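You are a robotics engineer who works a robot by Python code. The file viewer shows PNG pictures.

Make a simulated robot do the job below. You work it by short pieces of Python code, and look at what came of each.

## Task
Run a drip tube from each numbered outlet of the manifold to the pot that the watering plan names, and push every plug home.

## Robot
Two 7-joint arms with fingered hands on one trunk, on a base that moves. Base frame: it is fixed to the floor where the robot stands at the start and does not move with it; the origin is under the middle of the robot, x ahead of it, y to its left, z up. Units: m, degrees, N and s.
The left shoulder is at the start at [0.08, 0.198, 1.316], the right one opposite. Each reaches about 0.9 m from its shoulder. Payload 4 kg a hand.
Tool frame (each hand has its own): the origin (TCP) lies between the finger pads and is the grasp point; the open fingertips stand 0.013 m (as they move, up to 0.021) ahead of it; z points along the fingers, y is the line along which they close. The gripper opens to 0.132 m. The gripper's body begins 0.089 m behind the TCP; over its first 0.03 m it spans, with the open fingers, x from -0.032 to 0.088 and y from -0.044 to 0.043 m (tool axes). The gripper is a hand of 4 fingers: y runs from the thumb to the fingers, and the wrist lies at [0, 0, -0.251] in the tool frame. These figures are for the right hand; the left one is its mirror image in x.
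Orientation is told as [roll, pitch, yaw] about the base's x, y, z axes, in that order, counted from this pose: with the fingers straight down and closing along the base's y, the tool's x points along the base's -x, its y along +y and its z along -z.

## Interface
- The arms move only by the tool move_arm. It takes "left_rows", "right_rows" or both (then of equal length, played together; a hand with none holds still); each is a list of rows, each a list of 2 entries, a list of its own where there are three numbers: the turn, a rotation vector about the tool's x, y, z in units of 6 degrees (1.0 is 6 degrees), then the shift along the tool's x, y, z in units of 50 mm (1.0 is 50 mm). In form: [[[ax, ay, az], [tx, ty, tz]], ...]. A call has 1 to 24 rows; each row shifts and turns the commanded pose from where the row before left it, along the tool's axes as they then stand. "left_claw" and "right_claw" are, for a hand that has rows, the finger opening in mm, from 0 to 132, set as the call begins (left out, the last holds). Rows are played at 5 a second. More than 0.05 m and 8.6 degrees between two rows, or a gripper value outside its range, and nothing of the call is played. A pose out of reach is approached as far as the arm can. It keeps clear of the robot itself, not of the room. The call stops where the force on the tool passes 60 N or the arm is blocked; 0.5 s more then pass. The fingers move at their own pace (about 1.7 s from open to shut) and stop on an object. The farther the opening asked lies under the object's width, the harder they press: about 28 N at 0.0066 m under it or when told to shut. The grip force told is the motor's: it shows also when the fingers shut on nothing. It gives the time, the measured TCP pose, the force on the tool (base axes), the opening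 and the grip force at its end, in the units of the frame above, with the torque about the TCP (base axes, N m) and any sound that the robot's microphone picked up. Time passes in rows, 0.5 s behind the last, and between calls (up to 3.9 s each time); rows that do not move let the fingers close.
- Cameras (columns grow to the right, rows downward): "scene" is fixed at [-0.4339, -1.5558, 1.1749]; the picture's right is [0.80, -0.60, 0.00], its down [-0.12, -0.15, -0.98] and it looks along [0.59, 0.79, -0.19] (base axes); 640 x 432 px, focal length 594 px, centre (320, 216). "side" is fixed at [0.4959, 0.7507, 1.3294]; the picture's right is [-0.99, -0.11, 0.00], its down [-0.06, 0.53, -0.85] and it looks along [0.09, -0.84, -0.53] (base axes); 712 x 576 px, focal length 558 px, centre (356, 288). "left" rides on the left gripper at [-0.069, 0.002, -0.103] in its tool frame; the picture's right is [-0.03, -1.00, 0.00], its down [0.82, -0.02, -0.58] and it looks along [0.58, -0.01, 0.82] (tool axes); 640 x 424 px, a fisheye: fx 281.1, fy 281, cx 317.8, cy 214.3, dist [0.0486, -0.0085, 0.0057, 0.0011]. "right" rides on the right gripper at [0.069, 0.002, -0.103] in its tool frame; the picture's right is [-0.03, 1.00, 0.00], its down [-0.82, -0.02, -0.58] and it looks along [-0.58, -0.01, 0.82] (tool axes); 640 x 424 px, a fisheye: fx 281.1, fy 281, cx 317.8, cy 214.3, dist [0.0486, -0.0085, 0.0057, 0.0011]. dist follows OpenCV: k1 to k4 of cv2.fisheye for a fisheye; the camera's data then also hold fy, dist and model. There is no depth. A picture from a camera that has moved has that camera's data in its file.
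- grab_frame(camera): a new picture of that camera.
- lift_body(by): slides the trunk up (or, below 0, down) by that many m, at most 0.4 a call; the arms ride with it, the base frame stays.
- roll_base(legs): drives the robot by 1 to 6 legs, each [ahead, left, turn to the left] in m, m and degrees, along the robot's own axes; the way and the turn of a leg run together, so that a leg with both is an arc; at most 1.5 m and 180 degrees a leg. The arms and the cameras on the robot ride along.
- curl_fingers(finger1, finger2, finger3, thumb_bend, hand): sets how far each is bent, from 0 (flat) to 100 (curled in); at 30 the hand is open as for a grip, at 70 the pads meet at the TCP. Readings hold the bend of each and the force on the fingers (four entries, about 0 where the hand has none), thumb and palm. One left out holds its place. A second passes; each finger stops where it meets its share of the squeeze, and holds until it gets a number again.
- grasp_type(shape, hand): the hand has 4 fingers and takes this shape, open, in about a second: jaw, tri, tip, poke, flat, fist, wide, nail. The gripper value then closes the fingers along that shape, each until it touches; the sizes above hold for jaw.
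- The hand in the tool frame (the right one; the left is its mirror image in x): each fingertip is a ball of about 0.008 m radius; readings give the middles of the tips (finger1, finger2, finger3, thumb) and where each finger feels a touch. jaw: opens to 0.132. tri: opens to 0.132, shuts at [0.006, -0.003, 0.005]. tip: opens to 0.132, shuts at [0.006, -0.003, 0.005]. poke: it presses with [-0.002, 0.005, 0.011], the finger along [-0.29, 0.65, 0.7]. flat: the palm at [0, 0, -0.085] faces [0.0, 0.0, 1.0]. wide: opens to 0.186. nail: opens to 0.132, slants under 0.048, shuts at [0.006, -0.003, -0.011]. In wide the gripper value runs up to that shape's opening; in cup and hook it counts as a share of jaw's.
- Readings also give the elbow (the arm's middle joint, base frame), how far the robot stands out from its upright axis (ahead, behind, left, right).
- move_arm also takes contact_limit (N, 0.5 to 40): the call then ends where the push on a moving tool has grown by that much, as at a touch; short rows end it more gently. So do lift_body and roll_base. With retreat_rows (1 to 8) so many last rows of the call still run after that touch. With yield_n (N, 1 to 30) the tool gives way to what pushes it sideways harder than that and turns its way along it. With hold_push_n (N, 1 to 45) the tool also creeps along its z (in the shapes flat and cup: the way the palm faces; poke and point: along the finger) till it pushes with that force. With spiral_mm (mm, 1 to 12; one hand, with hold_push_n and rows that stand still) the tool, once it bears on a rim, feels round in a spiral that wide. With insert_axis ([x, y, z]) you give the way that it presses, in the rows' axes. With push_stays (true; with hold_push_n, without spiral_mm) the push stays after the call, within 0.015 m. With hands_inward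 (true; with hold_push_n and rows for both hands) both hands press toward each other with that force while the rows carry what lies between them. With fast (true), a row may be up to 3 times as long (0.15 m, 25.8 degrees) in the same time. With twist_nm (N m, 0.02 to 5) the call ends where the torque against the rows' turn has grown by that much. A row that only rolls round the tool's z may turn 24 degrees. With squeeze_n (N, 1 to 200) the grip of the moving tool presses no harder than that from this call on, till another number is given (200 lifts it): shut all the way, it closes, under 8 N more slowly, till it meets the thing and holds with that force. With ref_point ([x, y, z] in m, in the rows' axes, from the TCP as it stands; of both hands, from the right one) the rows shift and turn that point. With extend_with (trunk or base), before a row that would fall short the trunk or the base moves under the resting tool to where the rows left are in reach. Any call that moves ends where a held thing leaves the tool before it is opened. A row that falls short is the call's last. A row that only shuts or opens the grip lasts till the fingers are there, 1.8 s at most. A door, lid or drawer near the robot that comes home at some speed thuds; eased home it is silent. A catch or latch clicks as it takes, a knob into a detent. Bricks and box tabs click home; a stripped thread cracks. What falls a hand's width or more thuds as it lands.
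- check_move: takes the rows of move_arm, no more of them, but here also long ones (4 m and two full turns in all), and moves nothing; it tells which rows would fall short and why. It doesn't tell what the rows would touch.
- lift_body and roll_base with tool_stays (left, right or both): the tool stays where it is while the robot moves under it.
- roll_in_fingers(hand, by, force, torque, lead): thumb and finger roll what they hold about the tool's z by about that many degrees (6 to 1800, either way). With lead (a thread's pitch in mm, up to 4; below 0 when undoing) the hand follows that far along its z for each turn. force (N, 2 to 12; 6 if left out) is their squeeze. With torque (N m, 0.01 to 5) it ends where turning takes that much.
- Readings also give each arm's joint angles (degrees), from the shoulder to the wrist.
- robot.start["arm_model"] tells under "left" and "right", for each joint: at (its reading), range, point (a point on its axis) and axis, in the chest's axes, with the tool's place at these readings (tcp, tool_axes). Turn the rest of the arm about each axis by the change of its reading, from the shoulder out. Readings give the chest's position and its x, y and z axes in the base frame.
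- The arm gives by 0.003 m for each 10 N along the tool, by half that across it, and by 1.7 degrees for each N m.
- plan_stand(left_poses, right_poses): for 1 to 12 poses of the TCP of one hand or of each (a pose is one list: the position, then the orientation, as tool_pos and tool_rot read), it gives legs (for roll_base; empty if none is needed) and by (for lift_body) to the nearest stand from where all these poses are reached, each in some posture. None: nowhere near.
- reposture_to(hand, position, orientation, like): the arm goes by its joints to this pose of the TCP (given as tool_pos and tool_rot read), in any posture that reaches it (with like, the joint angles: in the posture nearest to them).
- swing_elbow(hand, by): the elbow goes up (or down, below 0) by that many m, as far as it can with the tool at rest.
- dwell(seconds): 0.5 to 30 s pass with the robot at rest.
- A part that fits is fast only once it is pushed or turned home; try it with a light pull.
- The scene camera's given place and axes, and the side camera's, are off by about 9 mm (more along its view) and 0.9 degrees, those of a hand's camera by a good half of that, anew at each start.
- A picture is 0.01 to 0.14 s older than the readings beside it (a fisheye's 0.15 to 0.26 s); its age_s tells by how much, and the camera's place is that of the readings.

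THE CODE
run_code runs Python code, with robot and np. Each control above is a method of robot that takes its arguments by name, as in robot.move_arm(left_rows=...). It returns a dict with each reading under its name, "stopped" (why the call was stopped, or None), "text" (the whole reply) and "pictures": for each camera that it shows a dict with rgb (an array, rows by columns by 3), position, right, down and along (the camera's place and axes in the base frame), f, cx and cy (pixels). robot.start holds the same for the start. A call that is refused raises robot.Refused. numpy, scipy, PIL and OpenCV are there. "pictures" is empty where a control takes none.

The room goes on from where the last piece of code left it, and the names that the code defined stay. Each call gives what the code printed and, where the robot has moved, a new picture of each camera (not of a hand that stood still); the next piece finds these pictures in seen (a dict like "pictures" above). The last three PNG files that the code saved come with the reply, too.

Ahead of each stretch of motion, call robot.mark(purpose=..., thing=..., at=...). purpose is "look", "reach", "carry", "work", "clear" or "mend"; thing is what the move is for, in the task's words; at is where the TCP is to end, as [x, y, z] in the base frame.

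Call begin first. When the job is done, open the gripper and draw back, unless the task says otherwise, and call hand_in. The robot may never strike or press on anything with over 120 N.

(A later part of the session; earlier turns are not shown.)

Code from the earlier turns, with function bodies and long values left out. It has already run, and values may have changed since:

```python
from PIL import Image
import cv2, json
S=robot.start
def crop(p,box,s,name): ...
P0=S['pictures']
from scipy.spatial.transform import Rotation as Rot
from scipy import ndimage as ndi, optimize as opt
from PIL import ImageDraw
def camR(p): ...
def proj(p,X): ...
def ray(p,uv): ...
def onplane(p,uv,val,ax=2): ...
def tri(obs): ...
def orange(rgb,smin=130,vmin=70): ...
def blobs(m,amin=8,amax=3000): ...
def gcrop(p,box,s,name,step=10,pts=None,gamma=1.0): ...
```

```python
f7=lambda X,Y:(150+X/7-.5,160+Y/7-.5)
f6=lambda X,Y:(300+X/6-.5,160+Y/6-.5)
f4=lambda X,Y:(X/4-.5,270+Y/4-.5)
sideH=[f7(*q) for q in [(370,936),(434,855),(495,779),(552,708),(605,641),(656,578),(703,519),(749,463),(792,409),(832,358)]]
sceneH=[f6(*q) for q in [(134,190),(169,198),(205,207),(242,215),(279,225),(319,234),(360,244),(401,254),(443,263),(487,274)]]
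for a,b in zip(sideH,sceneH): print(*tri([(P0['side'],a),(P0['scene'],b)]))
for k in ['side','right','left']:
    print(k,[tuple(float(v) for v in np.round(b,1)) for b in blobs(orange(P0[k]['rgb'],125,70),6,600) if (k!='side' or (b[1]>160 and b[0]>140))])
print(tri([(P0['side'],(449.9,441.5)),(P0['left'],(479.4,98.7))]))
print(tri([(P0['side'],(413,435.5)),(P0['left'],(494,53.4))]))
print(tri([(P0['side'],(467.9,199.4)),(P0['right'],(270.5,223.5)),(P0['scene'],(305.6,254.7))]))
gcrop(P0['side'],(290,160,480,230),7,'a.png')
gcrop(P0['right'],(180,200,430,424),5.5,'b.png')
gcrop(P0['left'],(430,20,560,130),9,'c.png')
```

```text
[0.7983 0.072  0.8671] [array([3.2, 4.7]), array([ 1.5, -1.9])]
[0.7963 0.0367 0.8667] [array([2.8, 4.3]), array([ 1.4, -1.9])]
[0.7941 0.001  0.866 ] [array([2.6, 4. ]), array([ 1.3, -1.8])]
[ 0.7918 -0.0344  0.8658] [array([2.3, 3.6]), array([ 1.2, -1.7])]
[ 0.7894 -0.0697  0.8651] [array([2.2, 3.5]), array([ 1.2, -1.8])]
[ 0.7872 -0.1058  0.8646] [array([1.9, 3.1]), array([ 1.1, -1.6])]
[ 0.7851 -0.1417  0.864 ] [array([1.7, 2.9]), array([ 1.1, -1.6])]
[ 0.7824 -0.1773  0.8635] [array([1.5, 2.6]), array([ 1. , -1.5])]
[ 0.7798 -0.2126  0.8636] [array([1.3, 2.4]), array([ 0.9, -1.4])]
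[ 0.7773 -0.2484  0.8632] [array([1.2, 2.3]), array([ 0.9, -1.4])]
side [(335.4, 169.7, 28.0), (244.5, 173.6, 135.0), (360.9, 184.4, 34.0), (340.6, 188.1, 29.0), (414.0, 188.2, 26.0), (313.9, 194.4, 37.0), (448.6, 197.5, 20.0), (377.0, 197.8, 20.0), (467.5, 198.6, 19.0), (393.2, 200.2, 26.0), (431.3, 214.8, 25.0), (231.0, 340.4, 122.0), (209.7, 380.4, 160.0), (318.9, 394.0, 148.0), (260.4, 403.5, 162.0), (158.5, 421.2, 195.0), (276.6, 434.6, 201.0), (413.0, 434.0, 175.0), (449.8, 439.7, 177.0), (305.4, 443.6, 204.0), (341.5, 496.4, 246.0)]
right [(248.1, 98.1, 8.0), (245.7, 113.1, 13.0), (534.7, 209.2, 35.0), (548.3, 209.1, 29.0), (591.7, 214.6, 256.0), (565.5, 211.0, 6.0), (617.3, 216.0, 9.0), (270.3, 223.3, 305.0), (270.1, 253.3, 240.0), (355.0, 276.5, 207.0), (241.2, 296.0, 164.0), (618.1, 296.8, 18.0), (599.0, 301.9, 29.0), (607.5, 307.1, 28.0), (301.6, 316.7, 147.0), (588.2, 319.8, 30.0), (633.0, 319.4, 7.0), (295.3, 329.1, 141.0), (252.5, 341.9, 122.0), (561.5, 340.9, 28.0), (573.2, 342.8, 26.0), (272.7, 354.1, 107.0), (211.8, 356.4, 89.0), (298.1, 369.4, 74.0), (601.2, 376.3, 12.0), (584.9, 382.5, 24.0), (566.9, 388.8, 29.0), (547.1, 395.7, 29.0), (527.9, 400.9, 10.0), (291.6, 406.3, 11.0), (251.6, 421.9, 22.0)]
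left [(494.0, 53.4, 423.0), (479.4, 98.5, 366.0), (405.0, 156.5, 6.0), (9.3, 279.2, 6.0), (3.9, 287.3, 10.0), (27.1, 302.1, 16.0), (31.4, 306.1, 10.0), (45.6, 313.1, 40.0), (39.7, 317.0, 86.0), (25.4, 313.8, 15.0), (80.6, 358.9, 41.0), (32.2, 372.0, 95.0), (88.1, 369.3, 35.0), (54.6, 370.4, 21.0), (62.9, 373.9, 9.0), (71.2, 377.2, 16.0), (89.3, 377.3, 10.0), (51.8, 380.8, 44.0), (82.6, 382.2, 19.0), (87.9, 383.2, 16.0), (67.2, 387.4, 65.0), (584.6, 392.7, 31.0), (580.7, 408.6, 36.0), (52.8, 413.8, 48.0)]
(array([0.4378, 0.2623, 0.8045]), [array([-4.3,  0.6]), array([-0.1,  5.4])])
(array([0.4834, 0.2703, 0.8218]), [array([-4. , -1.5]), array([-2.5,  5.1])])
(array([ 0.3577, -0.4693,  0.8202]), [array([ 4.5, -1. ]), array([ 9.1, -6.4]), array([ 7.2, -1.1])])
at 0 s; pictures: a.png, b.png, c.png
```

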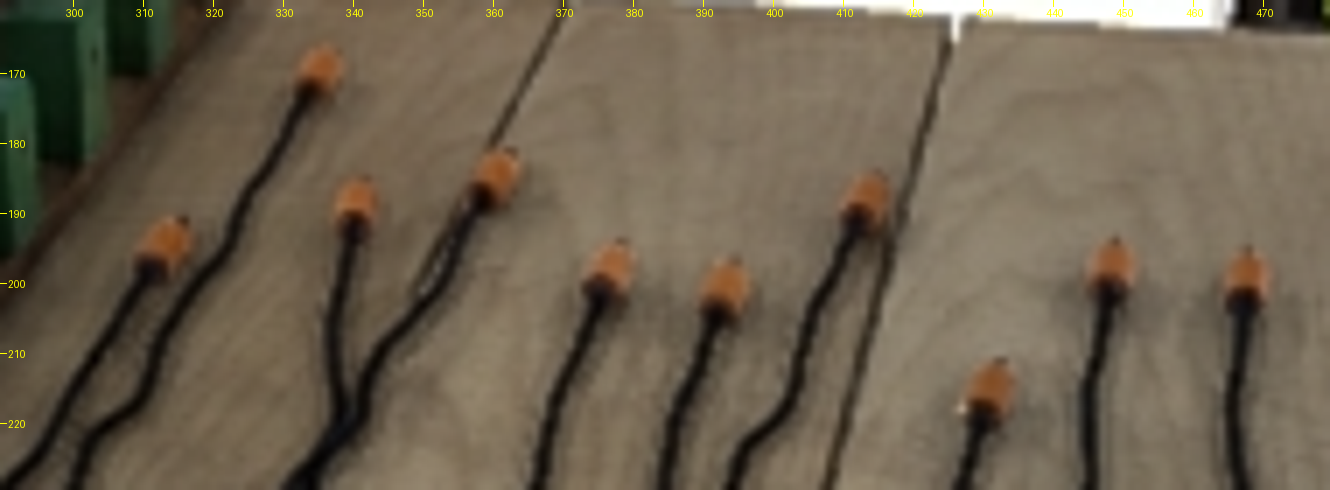

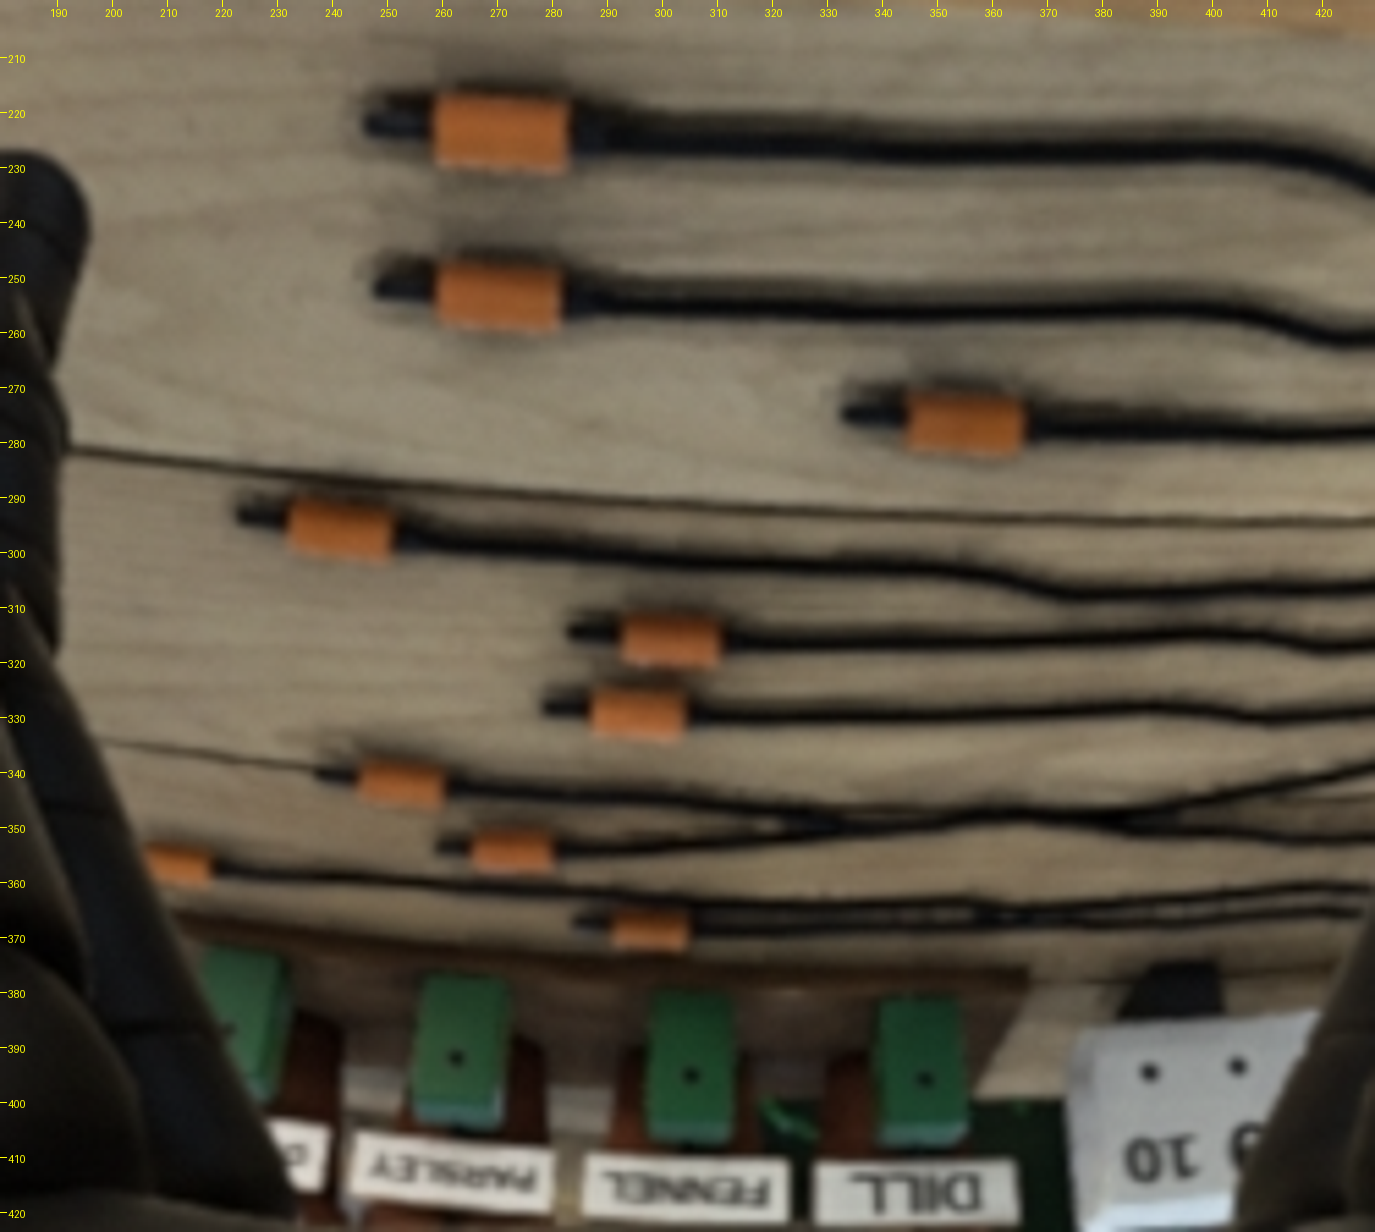

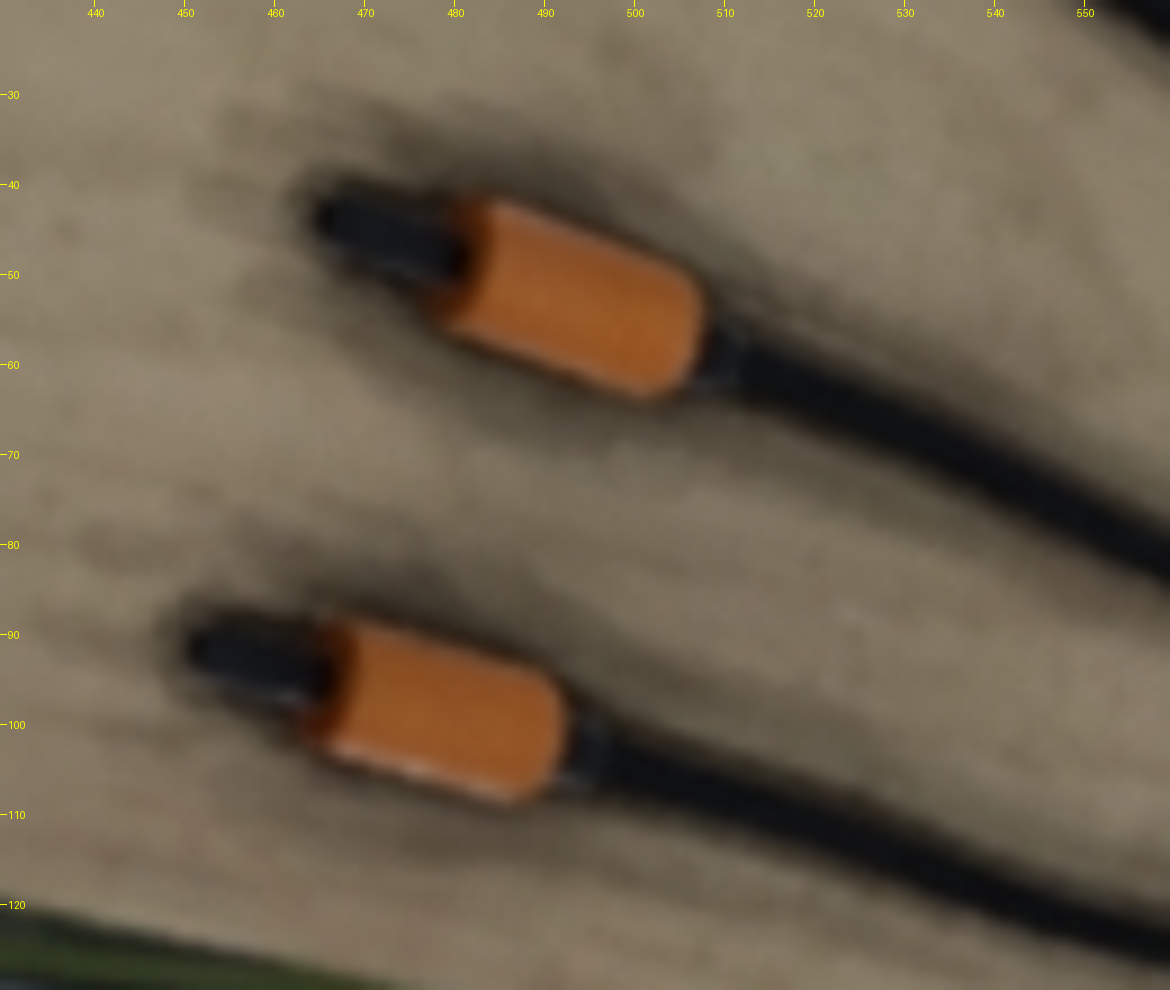

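```python
def adj(p,c):
    # c: 3 shift (camera axes, m), 3 rotvec (camera axes, rad)
    q=dict(p); R=camR(p); q['position']=p['position']+R@c[:3]; R2=R@Rot.from_rotvec(c[3:6]).as_matrix()
    q['right'],q['down'],q['along']=R2.T; return q
f32=lambda X,Y:(140+X/3.2-.5,70+Y/3.2-.5)
f55=lambda X,Y:(180+X/5.5-.5,200+Y/5.5-.5)
OBS=[] # (name, camkey, picture, uv, sigma)
def ob(n,k,uv,p=None,s=0.6): OBS.append((n,k,p if p is not None else P0[k],np.array(uv,float),s))
Rside=[f for f in [(290+X/7-.5,160+Y/7-.5) for X,Y in [(1247,272),(1111,265),(991,386),(867,198),(725,283),(610,266),(496,175),(356,199),(321,69),(165,243)]]]
Rright=[(270.3,223.3),(270.1,253.1),(355,276.3),(241.2,295.4),(301.4,315.8),(295.2,328.8),(252.2,341.7),(272.3,353.8),(211,356),(297.6,368.2)]
Rscene=[f6(*q) for q in [(36,571),(138,558),(64,492),(384,551),(333,495),(420,486),(632,505),(656,474),(942,523),(684,438)]]
for i in range(10):
    ob(f'R{i}','side',Rside[i]);ob(f'R{i}','right',Rright[i]);ob(f'R{i}','scene',Rscene[i])
    ob(f'M{i+1}','side',sideH[i],s=.3);ob(f'M{i+1}','scene',sceneH[i],s=.3)
ob('M10','right',f55(1150,1072),s=.4);ob('M9','right',f55(1238,1066),s=.4)
for n,a in zip(['DILL','FENNEL','PARSLEY','OREGANO','SAVORY'],[(602,300),(728,331),(864,364),(1015,400),(1179,439)]): ob(n,'scene',f6(*a),s=.4)
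for n,a in zip(['DILL','FENNEL','PARSLEY'],[(925,1079),(691,1075),(456,1058)]): ob(n,'right',f55(*a),s=.4)
for n,a in zip(['DILL','FENNEL','PARSLEY'],[(921,244),(1003,146),(1074,52)]): ob(n,'side',f7(*a),s=.6)
for n,a in zip(['BASIL','SAGE','CHIVES','MINT','THYME'],[(710,220),(588,373),(440,558),(256,789),(19,1084)]): ob(n,'side',f4(*a),s=.4)
Lside=[(449.8,441),(413,435.3),(341.5,497.5),(304.8,445),(318.5,395.5),(276.2,436),(259.7,405),(208.8,382),(230.5,342),(157.5,422.5)]
for i in range(10): ob(f'L{i}','side',Lside[i],s=1)
ob('L0','left',(478.6,98.3));ob('L1','left',(493,53))
ob('L0','scene',f32(157,437));ob('L1','scene',f32(199,433));ob('L2','scene',f32(219,413))
def ba0():
    names=sorted({o[0] for o in OBS}); cams=['scene','side','left','right']
    X0={}
    for n in names:
        o=[(a[2],a[3]) for a in OBS if a[0]==n]
        X0[n]=onplane(o[0][0],o[0][1],0.82 if n[0] in 'RL' else 0.865)[0]
    def res(v):
        C={k:v[6*i:6*i+6] for i,k in enumerate(cams)}; zp,zm,zb=v[24:27]; X=dict(zip(names,v[27:].reshape(-1,3)))
        r=[]
        for k in cams:
            s=1 if k in('scene','side') else .55
            r+=list(C[k][:3]/(0.006*s))+list(C[k][3:]/(np.radians(.55)*s))
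        for n,k,p,uv,s in OBS: r+=list((proj(adj(p,C[k]),X[n])[0]-uv)/s)
        for n in names:
            r.append((X[n][2]-(zp if n[0] in 'RL' else zm if n[1:].isdigit() else zb))/0.0004)
        return np.array(r)
    v=np.r_[np.zeros(24),.82,.865,.865,np.concatenate([X0[n] for n in names])]
    s=opt.least_squares(res,v,loss='soft_l1'); v=s.x
    print('cost',s.cost,len(s.fun)); 
    return {k:v[6*i:6*i+6] for i,k in enumerate(cams)},v[24:27],dict(zip(names,v[27:].reshape(-1,3)))
CC,zz,XX=ba0(); print(CC,zz)
for n in XX: print(n,XX[n])
```

```text
cost 9.562143719451203 230
{'scene': array([ 0.0017,  0.0012,  0.0017, -0.0044,  0.0252,  0.0073]), 'side': array([-0.0038, -0.001 , -0.002 ,  0.0003, -0.0033,  0.0143]), 'left': array([-0.0001,  0.0018,  0.0006, -0.0011, -0.0002,  0.0006]), 'right': array([-0.0005, -0.0003,  0.0005,  0.0024, -0.0056, -0.0072])} [0.8108 0.8523 0.8526]
BASIL [0.8366 0.1167 0.8526]
CHIVES [0.8533 0.2926 0.8526]
DILL [ 0.7893 -0.3795  0.8526]
FENNEL [ 0.7812 -0.467   0.8526]
L0 [0.442  0.2681 0.8108]
L1 [0.4866 0.2624 0.8108]
L2 [0.5631 0.3604 0.8108]
L3 [0.6168 0.2901 0.8108]
L4 [0.614  0.2031 0.8108]
L5 [0.6547 0.279  0.8108]
L6 [0.6885 0.2278 0.8108]
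L7 [0.7705 0.1898 0.8108]
L8 [0.7668 0.0985 0.8108]
L9 [0.8111 0.2702 0.8108]
M1 [0.8279 0.0301 0.8523]
M10 [ 0.7973 -0.2922  0.8523]
M2 [ 0.8247 -0.0058  0.8523]
M3 [ 0.8212 -0.0418  0.8523]
M4 [ 0.8178 -0.0776  0.8523]
M5 [ 0.8144 -0.1132  0.8523]
M6 [ 0.811  -0.1493  0.8522]
M7 [ 0.8079 -0.1852  0.8522]
M8 [ 0.8042 -0.2208  0.8521]
M9 [ 0.8006 -0.2564  0.8523]
MINT [0.8615 0.3807 0.8526]
OREGANO [ 0.7636 -0.6435  0.8526]
PARSLEY [ 0.773  -0.5544  0.8526]
R0 [ 0.3714 -0.4841  0.8109]
R1 [ 0.4161 -0.4901  0.8107]
R2 [ 0.4577 -0.387   0.8108]
R3 [ 0.4987 -0.5432  0.8107]
R4 [ 0.5448 -0.4609  0.8109]
R5 [ 0.5835 -0.4733  0.8108]
R6 [ 0.6303 -0.5528  0.8108]
R7 [ 0.676  -0.5236  0.8109]
R8 [ 0.7059 -0.6545  0.8108]
R9 [ 0.7375 -0.4816  0.8108]
SAGE [0.8449 0.2049 0.8526]
SAVORY [ 0.7557 -0.7301  0.8526]
THYME [0.8702 0.4688 0.8526]
at 0 s; pictures: none, as the robot has not moved
```

```python
A0={k:adj(P0[k],CC[k]) for k in P0}
Mc=np.mean([XX[f'M{i}'] for i in range(1,11)],0)
d=XX['THYME']-XX['SAVORY']; yaw0=np.arctan2(d[1],d[0])-np.pi/2; print(np.degrees(yaw0))
U=np.array([np.cos(yaw0),np.sin(yaw0),0]); V=np.array([-U[1],U[0],0]); Z=np.array([0,0,1.])
def T(X): X=np.array(X)-np.r_[Mc[:2],0]; return np.stack([X@U,X@V,X@Z],-1)
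def W(u,v,z): return np.r_[Mc[:2],0]+u*U+v*V+z*Z
for n in XX: print(n,T(XX[n]))
def tt(*o): X,e=tri([(A0[k],np.array(uv,float)) for k,uv in o]); return T(X),e
print('sign BL',tt(('side',(122.5,254)),('scene',f32(638,309))))
print('sign BR',tt(('side',(226,165)),('scene',f32(880,342))))
print('sign TL',tt(('side',(33,58)),('scene',f32(683,55))))
print('sign TR',tt(('side',(178,21)),('scene',f32(936,48))))
print('man top L',tt(('side',f7(293,780)),('scene',f6(116,97))))
print('man top R',tt(('side',f7(838,165)),('scene',f6(520,175))))
print('man bot R',tt(('side',f7(860,398)),('scene',f6(516,322))))
print('basil label TL',tt(('side',f4(545,160)),('scene',f6(66,76))))
print('dill label TR',tt(('side',f7(855,45)),('scene',f6(712,200))))
for q in [(481,41.5),(476.5,55),(507.5,51),(503,64),(464.5,43.5)]: print(T(onplane(A0['left'],q,0.8108)))
for q in [(258.3,223),(282.7,223.5),(245.5,222),(270,216.3),(270,230.2),(330,224.2),(330,229)]: print(T(onplane(A0['right'],q,0.8108)))
def ortho(p,u0,u1,v0,v1,z,res=0.001):
    us=np.arange(u1,u0,-res); vs=np.arange(v1,v0,-res); uu,vv=np.meshgrid(us,vs,indexing='ij')
    X=np.r_[Mc[:2],z]+uu.reshape(-1,1)*U+vv.reshape(-1,1)*V
    q=proj(p,X).astype(np.float32).reshape(len(us),len(vs),2)
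    return cv2.remap(p['rgb'],q[...,0],q[...,1],cv2.INTER_CUBIC)
Image.fromarray(np.vstack([ortho(A0[k],-.48,.06,-.72,.72,0.806) for k in ['side','scene']])).save('a.png')
gcrop(P0['side'],(290,200,420,420),6,'b.png',gamma=.6)
gcrop(P0['side'],(380,230,620,576),3.5,'c.png',20,gamma=.7)
```

```text
-5.455724135821304
BASIL [0.0002 0.249  0.8526]
CHIVES [0.0001 0.4258 0.8526]
DILL [ 0.0003 -0.2494  0.8526]
FENNEL [ 0.0005 -0.3373  0.8526]
L0 [-0.407   0.3622  0.8108]
L1 [-0.362   0.3609  0.8108]
L2 [-0.2952  0.4657  0.8108]
L3 [-0.2351  0.4008  0.8108]
L4 [-0.2296  0.3139  0.8108]
L5 [-0.1963  0.3933  0.8108]
L6 [-0.1577  0.3455  0.8108]
L7 [-0.0725  0.3155  0.8108]
L8 [-0.0675  0.2244  0.8108]
L9 [-0.0398  0.3994  0.8108]
M1 [-0.0002  0.162   0.8523]
M10 [-0.0001 -0.1617  0.8523]
M2 [-0.      0.126   0.8523]
M3 [0.     0.0898 0.8523]
M4 [0.     0.0539 0.8523]
M5 [-0.      0.0181  0.8523]
M6 [ 0.0001 -0.0182  0.8522]
M7 [ 0.0003 -0.0542  0.8522]
M8 [ 0.     -0.09    0.8521]
M9 [-0.0001 -0.1258  0.8523]
MINT [-0.0001  0.5142  0.8526]
OREGANO [-0.0002 -0.5146  0.8526]
PARSLEY [ 0.0007 -0.425   0.8526]
R0 [-0.4057 -0.3932  0.8109]
R1 [-0.3607 -0.395   0.8107]
R2 [-0.3291 -0.2884  0.8108]
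R3 [-0.2734 -0.44    0.8107]
R4 [-0.2353 -0.3537  0.8109]
R5 [-0.1957 -0.3623  0.8108]
R6 [-0.1415 -0.437   0.8108]
R7 [-0.0988 -0.4036  0.8109]
R8 [-0.0565 -0.5311  0.8108]
R9 [-0.0416 -0.3559  0.8108]
SAGE [0.0001 0.3377 0.8526]
SAVORY [ 0.0002 -0.6016  0.8526]
THYME [0.0002 0.6027 0.8526]
sign BL (array([0.097 , 0.1982, 0.9316]), [array([0.9, 1.5]), array([ 0.3, -0.6])])
sign BR (array([ 0.0976, -0.198 ,  0.9344]), [array([-0.4, -0.9]), array([-0.3,  0.6])])
sign TL (array([0.1524, 0.1952, 1.2072]), [array([0.3, 1. ]), array([ 0. , -0.3])])
sign TR (array([ 0.1534, -0.2017,  1.2059]), [array([-0.1, -0.6]), array([-0. ,  0.3])])
man top L (array([-0.0001,  0.1811,  0.9043]), [array([0.2, 0.3]), array([ 0.1, -0.1])])
man top R (array([ 0.0008, -0.1844,  0.9047]), [array([-0.2, -0.3]), array([-0.1,  0.2])])
man bot R (array([ 0.001 , -0.1829,  0.8305]), [array([-0.2, -0.4]), array([-0.2,  0.3])])
basil label TL (array([0.0322, 0.2884, 0.9023]), [array([-0.2, -0.2]), array([-0.1,  0.1])])
dill label TR (array([ 0.0314, -0.2894,  0.9031]), [array([-0.3, -0.6]), array([-0.2,  0.4])])
[[-0.3559  0.376   0.8108]]
[[-0.3689  0.3771  0.8108]]
[[-0.3553  0.3461  0.8108]]
[[-0.3685  0.347   0.8108]]
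[[-0.3625  0.3915  0.8108]]
[[-0.4047 -0.4067  0.8108]]
[[-0.4063 -0.3797  0.8108]]
[[-0.4049 -0.4211  0.8108]]
[[-0.4148 -0.3935  0.8108]]
[[-0.3957 -0.394   0.8108]]
[[-0.4095 -0.3285  0.8108]]
[[-0.4029 -0.3279  0.8108]]
at 0 s; pictures: a.png, b.png, c.png
```

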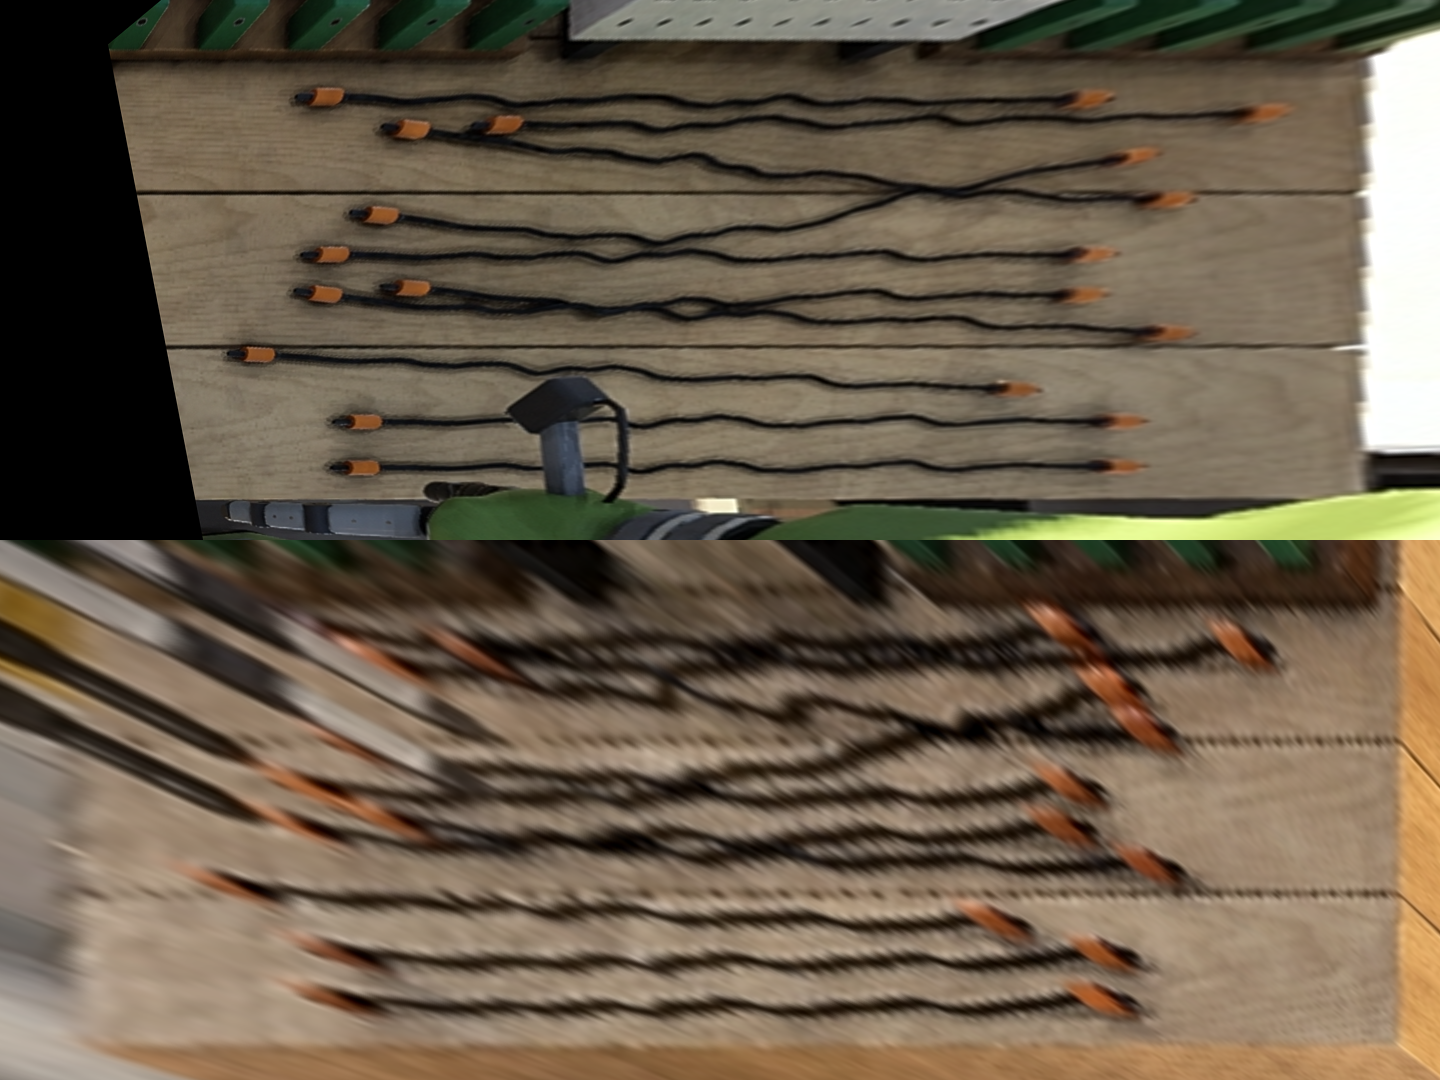

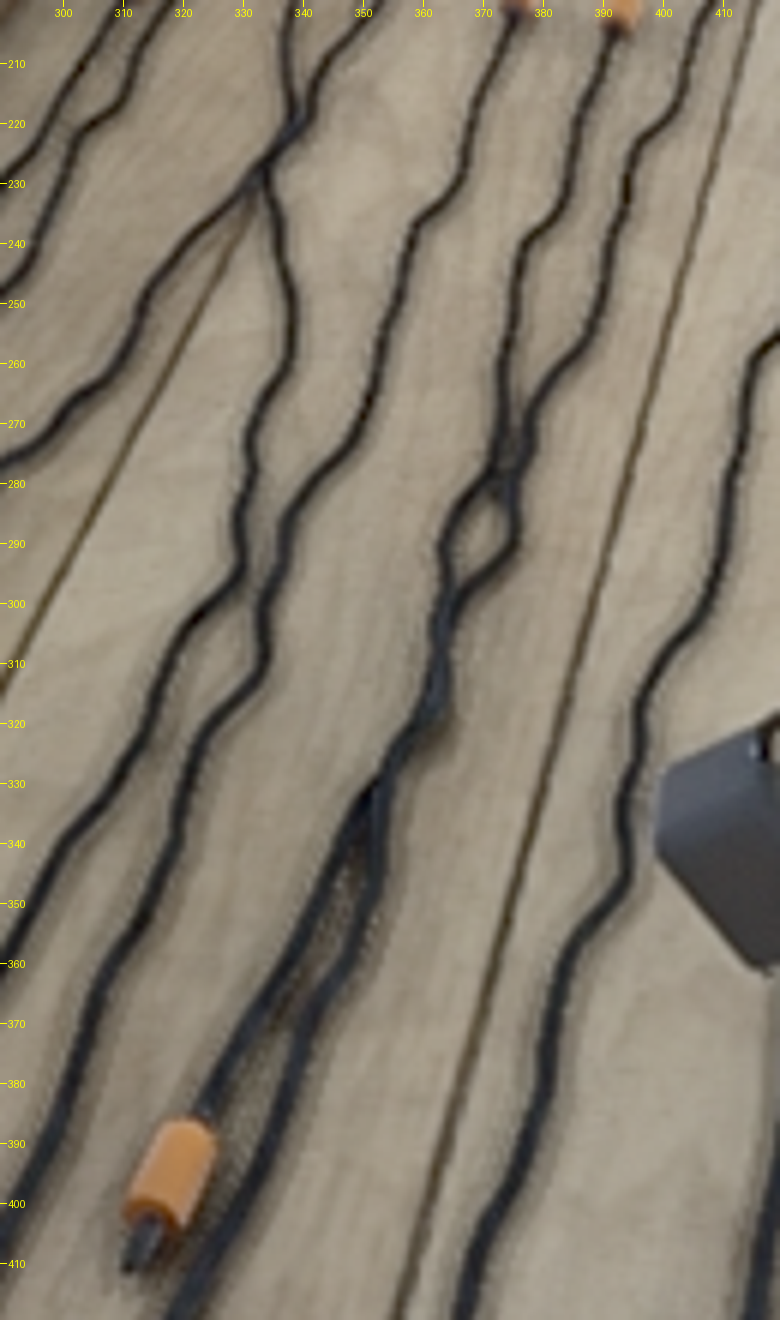

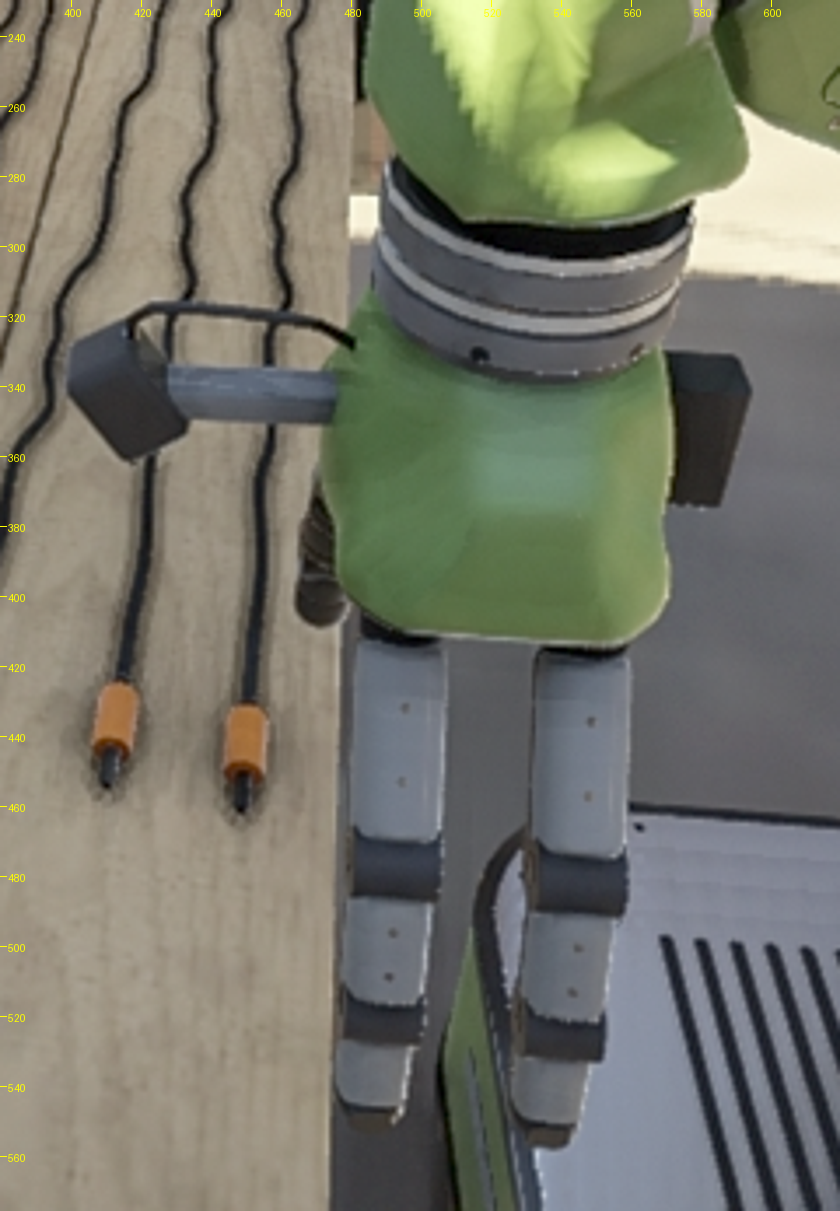

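```python
AM=S['arm_model']
def fk(h,q,pts=False):
    m=AM[h]; R=np.eye(3); t=np.zeros(3); P=[]
    for i in range(7):
        a=np.array(m['axis'][i]); a=a/np.linalg.norm(a); p=np.array(m['point'][i])
        P.append(R@p+t)
        Ri=Rot.from_rotvec(a*np.radians(q[i]-m['at'][i])).as_matrix()
        t=t+R@(p-Ri@p); R=R@Ri
    out=(R@np.array(m['tcp'])+t, R@np.array(m['tool_axes']).T)
    return out+(np.array(P),) if pts else out
def ik(h,p,R,q0):
    rg=np.array(AM[h]['range'])
    def r(q):
        a,b=fk(h,q); return np.r_[(a-p)*1000,Rot.from_matrix(b@R.T).as_rotvec()*200,(q-q0)*0.002]
    s=opt.least_squares(r,np.clip(q0,rg[:,0]+1.1,rg[:,1]-1.1),bounds=(rg[:,0]+1,rg[:,1]-1),max_nfev=60)
    return s.x,np.linalg.norm(s.fun[:6])
R0m=np.diag([-1.,1,-1])
def rpy2R(r): return Rot.from_euler('xyz',r,degrees=True).as_matrix()@R0m
def R2rpy(R): return Rot.from_matrix(R@R0m.T).as_euler('xyz',degrees=True)
def handR(h,nose_deg,tilt=0):
    # nose_deg: heading of the plug nose in the table frame; camera behind the plug; tilt leans the wrist back
    a=np.radians(nose_deg); n=np.cos(a)*U+np.sin(a)*V; t=np.radians(tilt)
    z=-Z*np.cos(t)+n*np.sin(t); f=n*np.cos(t)+Z*np.sin(t)
    x=f if h=='left' else -f
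    return np.array([x,np.cross(z,x),z]).T
RT=np.array([U,V,Z]).T
def test(bu,cz,tilt):
    c=W(bu,0,cz); out=[]
    for h,sg in(('left',1),('right',-1)):
        q0=np.array(S[h+'_joint angles'],float); q0[6]=20 if h=='left' else -80
        L=[(-.04,.4,.81,90),(-.41,.37,.81,90),(-.41,.37,.92,90),(-.06,.53,.81,90),(-.035,.6,.852,0),(-.035,-.162,.852,0),(-.3,-.1,1.12,0),(-.3,.3,1.12,0)]
        o=[]
        for u,v,z,n in L:
            q,e=ik(h,RT.T@(W(u,v*sg,z)-c),RT.T@handR(h,n*sg,tilt),q0); o.append(round(e,1))
        out.append(o)
    return out
for bu in(-.68,-.62,-.56):
  for cz in (1.316,1.42):
    for tilt in (5,20):
        print(bu,cz,tilt,[[float(x) for x in o] for o in test(bu,cz,tilt)])
print(T([0,0,0]))
```

```text
-0.68 1.316 5 [[0.0, 0.0, 0.0, 18.6, 42.2, 26.3, 49.3, 67.5], [0.0, 0.0, 0.0, 18.4, 41.9, 26.4, 49.2, 67.6]]
-0.68 1.316 20 [[0.0, 0.0, 0.0, 4.5, 29.6, 0.0, 18.7, 25.5], [0.0, 0.0, 0.0, 4.3, 29.3, 0.0, 18.7, 25.5]]
-0.68 1.42 5 [[31.1, 0.0, 0.0, 52.7, 72.6, 55.7, 0.0, 11.0], [30.9, 0.0, 0.0, 52.4, 72.4, 55.7, 0.0, 11.1]]
-0.68 1.42 20 [[27.0, 0.0, 0.0, 41.3, 63.4, 29.7, 0.0, 0.0], [26.8, 0.0, 0.0, 41.1, 63.1, 29.7, 0.0, 0.0]]
-0.62 1.316 5 [[0.0, 0.0, 0.0, 0.0, 12.1, 0.0, 64.6, 67.9], [0.0, 0.0, 0.0, 0.0, 11.9, 0.0, 64.6, 68.0]]
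-0.62 1.316 20 [[0.0, 0.0, 0.0, 0.0, 9.7, 0.0, 34.6, 30.5], [0.0, 0.0, 0.0, 0.0, 9.4, 0.0, 34.6, 30.6]]
-0.62 1.42 5 [[0.0, 0.0, 0.0, 21.1, 41.6, 24.4, 5.0, 9.7], [0.0, 0.0, 0.0, 20.9, 41.3, 24.5, 4.9, 9.8]]
-0.62 1.42 20 [[0.0, 0.0, 0.0, 8.0, 42.7, 0.0, 0.0, 0.0], [0.0, 0.0, 0.0, 7.8, 42.4, 0.0, 0.0, 0.0]]
-0.56 1.316 5 [[0.0, 0.0, 0.0, 0.0, 0.0, 0.0, 72.1, 85.6], [0.0, 0.0, 0.0, 0.0, 0.0, 0.0, 72.1, 85.7]]
-0.56 1.316 20 [[0.0, 0.0, 0.0, 0.0, 0.0, 0.0, 46.7, 49.8], [0.0, 0.0, 0.0, 0.0, 0.0, 0.0, 46.8, 49.8]]
-0.56 1.42 5 [[0.0, 0.0, 0.0, 0.0, 13.3, 0.0, 14.1, 28.9], [0.0, 0.0, 0.0, 0.0, 13.0, 0.0, 14.1, 29.0]]
-0.56 1.42 20 [[0.0, 0.0, 0.0, 0.0, 29.0, 0.0, 0.0, 0.0], [0.0, 0.0, 0.0, 0.0, 28.8, 0.0, 0.0, 0.0]]
[-0.8215  0.0533  0.    ]
at 0 s; pictures: none, as the robot has not moved
```

```python
for z in (.2,.3,.4):
    print(z,onplane(A0['side'],[(640,488),(530,470),(690,572)],z),onplane(A0['left'],[(393,210),(415,210),(409,153),(420,116)],z),onplane(A0['right'],[(508,45),(470,68)],z))
print(tri([(A0['left'],np.array([409,153.])),(A0['right'],np.array([508,45.])),(A0['scene'],np.array([130,400.]))]))
print('edge',T(onplane(A0['side'],[(478,300),(474,560),(480,170)],.803)))
print(robot.plan_stand(left_poses=[list(W(-.035,.6,.852))+list(R2rpy(handR('left',0))),list(W(-.035,-.162,.852))+list(R2rpy(handR('left',0))),list(W(-.41,.35,.81))+list(R2rpy(handR('left',90)))],
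 right_poses=[list(W(-.035,-.6,.852))+list(R2rpy(handR('right',0))),list(W(-.035,.126,.852))+list(R2rpy(handR('right',0))),list(W(-.41,-.38,.81))+list(R2rpy(handR('right',-90)))]))
gcrop(P0['scene'],(0,0,320,432),3,'a.png',20,pts=proj(A0['scene'],[[0,0,.8],[.12,0,.8],[.12,-.15,.8],[0,0,1.1],[.12,0,1.1],[0,0,.3]]))
gcrop(P0['left'],(330,90,520,400),4,'b.png',20,pts=proj(A0['left'],[[0,0,.8],[.12,0,.8],[0,0,.3],[0,0,.55]]))
```

```text
0.2 [[-0.0748 -0.1923  0.2   ]
 [ 0.179  -0.223   0.2   ]
 [-0.11    0.0152  0.2   ]] [[-0.1015  0.1187  0.2   ]
 [-0.0989  0.0305  0.2   ]
 [ 0.1321  0.102   0.2   ]
 [ 0.2632  0.0873  0.2   ]] [[0.1519 0.1613 0.2   ]
 [0.2465 0.033  0.2   ]]
0.3 [[-0.024  -0.1088  0.3   ]
 [ 0.2073 -0.1368  0.3   ]
 [-0.0561  0.0804  0.3   ]] [[-0.0335  0.1538  0.3   ]
 [-0.0312  0.0759  0.3   ]
 [ 0.1728  0.1391  0.3   ]
 [ 0.2885  0.1261  0.3   ]] [[ 0.1564  0.0925  0.3   ]
 [ 0.2399 -0.0208  0.3   ]]
0.4 [[ 0.0267 -0.0253  0.4   ]
 [ 0.2357 -0.0506  0.4   ]
 [-0.0023  0.1455  0.4   ]] [[0.0344 0.1889 0.4   ]
 [0.0364 0.1213 0.4   ]
 [0.2134 0.1762 0.4   ]
 [0.3138 0.1649 0.4   ]] [[ 0.1609  0.0236  0.4   ]
 [ 0.2333 -0.0746  0.4   ]]
(array([0.1525, 0.124 , 0.2565]), [array([-0.4,  0.7]), array([ 0.5, -0.5]), array([1.6, 0.2])])
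edge [[-0.4366  0.0279  0.803 ]
 [-0.4399  0.5069  0.803 ]
 [-0.4323 -0.6099  0.803 ]]
{'stopped': None, 'text': 'legs: [[0.3, -0.075, 0.0]]\nby: -0.1', 'legs': [[0.3, -0.075, 0.0]], 'by': -0.1, 'pictures': {}}
at 0 s; pictures: scene, side, a.png, b.png
```

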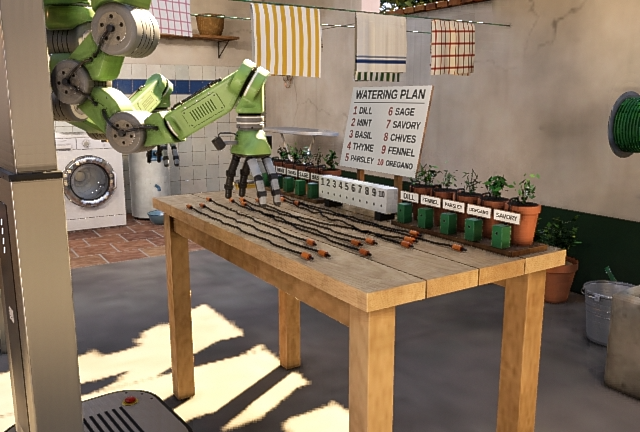

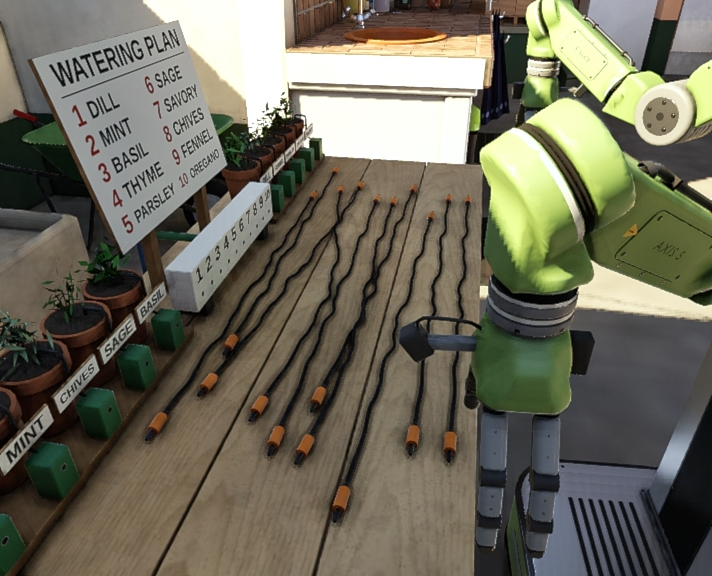

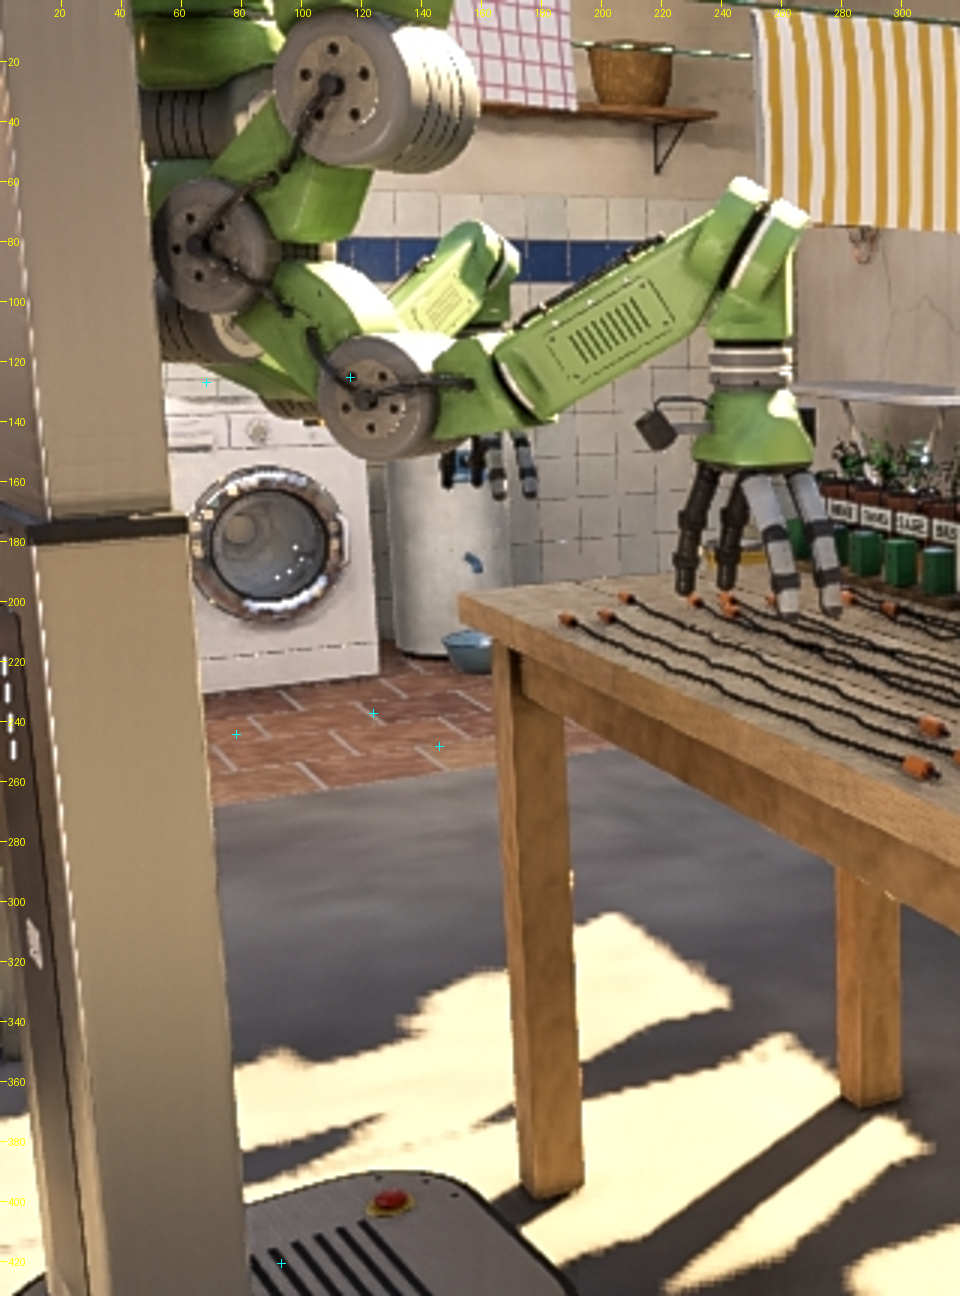

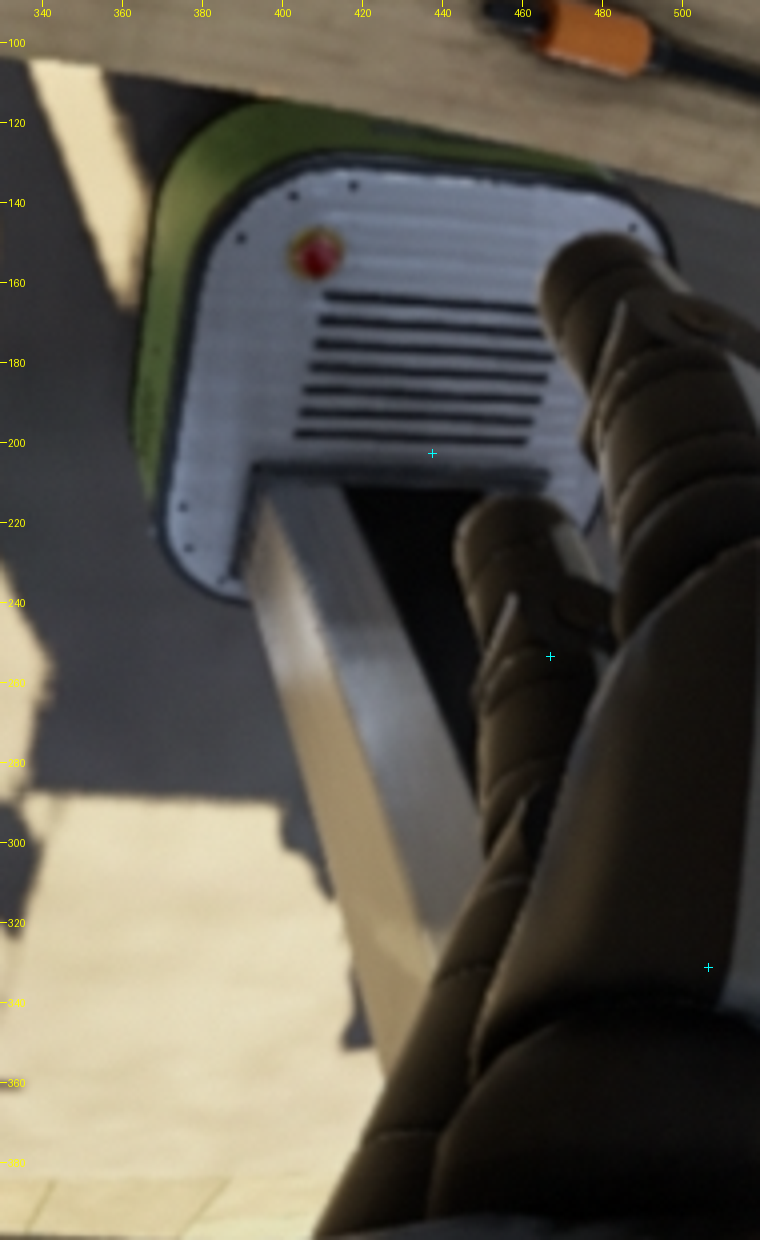

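```python
LOG=[]; PICS=[]
cur={}
def upd(r,show=True):
    global cur
    cur={**cur,**{k:v for k,v in r.items() if k not in('pictures','text')}}; LOG.append(r)
    if show:
        print('t',r.get('clock'),'stopped',r.get('stopped'),'chest',r.get('chest position'))
        for h in('left','right'):
            if h+'_tool_pos' in r:
                print(h,'uvz',T(r[h+'_tool_pos']),'rot',r[h+'_tool_rot'],'F',T(np.array(r[h+'_contact_force'])+np.r_[Mc[:2],0]).round(1),'w',r[h+'_width'],'g',r[h+'_grasp_force'],'ff',r.get(h+'_finger forces'))
    return r
upd(S,False)
robot.mark(purpose='reach',thing='drip tubes on the table',at=[0.72,0.30,0.95])
r=upd(robot.roll_base(legs=[[0.275,-0.075,-5.4]]))
print(r['text'])
```

```text
t 2.7 stopped None chest [0.2742, -0.0899, 1.3154]
left uvz [-0.1349  0.4083  0.9509] rot [0.0, 0.2, -5.1] F [ 0.2 -0.7  0.4] w 0.1321 g 0.1 ff [0.0, 0.1, 0.0, 0.0, 0.0, 0.0]
right uvz [-0.2824 -0.4359  0.95  ] rot [0.1, 0.1, -5.1] F [-0.2 -0.5  0.2] w 0.1322 g 0.0 ff [0.0, 0.0, 0.0, 0.0, 0.0, 0.0]
clock: 2.7
left_tool_pos: [0.7172, 0.2881, 0.9509]
left_tool_rot: [0.0, 0.2, -5.1]
left_contact_force: [0.1, -0.7, 0.4]
left_wrist_torque: [-0.01, -0.02, 0.0]
left_width: 0.1321
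left_grasp_force: 0.1
left_shape: jaw
left_bend: [30.0, 30.0, 30.0, 30.0]
left_finger forces: [0.0, 0.1, 0.0, 0.0, 0.0, 0.0]
left_fingertips: [[-0.0173, 0.0738, 0.0048], [0.0181, 0.0742, 0.0049], [0.0182, -0.0743, 0.0053], [-0.0185, -0.0743, 0.0051]]
left_joint angles: [33.4, -17.1, 73.4, 61.7, 105.7, 163.9, 162.4]
left_elbow: [0.4649, 0.1533, 1.0924]
right_tool_pos: [0.4901, -0.5383, 0.95]
right_tool_rot: [0.1, 0.1, -5.1]
right_contact_force: [-0.2, -0.5, 0.2]
right_wrist_torque: [0.01, 0.02, -0.01]
right_width: 0.1322
right_grasp_force: 0.0
right_shape: jaw
right_bend: [30.0, 30.0, 30.0, 30.0]
right_finger forces: [0.0, 0.0, 0.0, 0.0, 0.0, 0.0]
right_fingertips: [[0.0174, 0.0746, 0.0048], [-0.0173, 0.0734, 0.0055], [-0.0179, -0.0738, 0.005], [0.019, -0.0748, 0.0047]]
right_joint angles: [52.6, -48.3, 85.4, 81.0, 105.8, 163.9, -36.8]
right_elbow: [0.3323, -0.2968, 1.0916]
trunk travel left (down, up): [-0.725, 0.115]
robot x, y, heading: [0.2709, -0.0893, -5.0]
stands out: [0.508, 0.275, 0.499, 0.512]
chest position: [0.2742, -0.0899, 1.3154]
chest axes: [[0.996, -0.0892, -0.0019], [0.0892, 0.996, 0.0002], [0.0018, -0.0003, 1.0]]
at 3 s; pictures: scene, right, left, side
```

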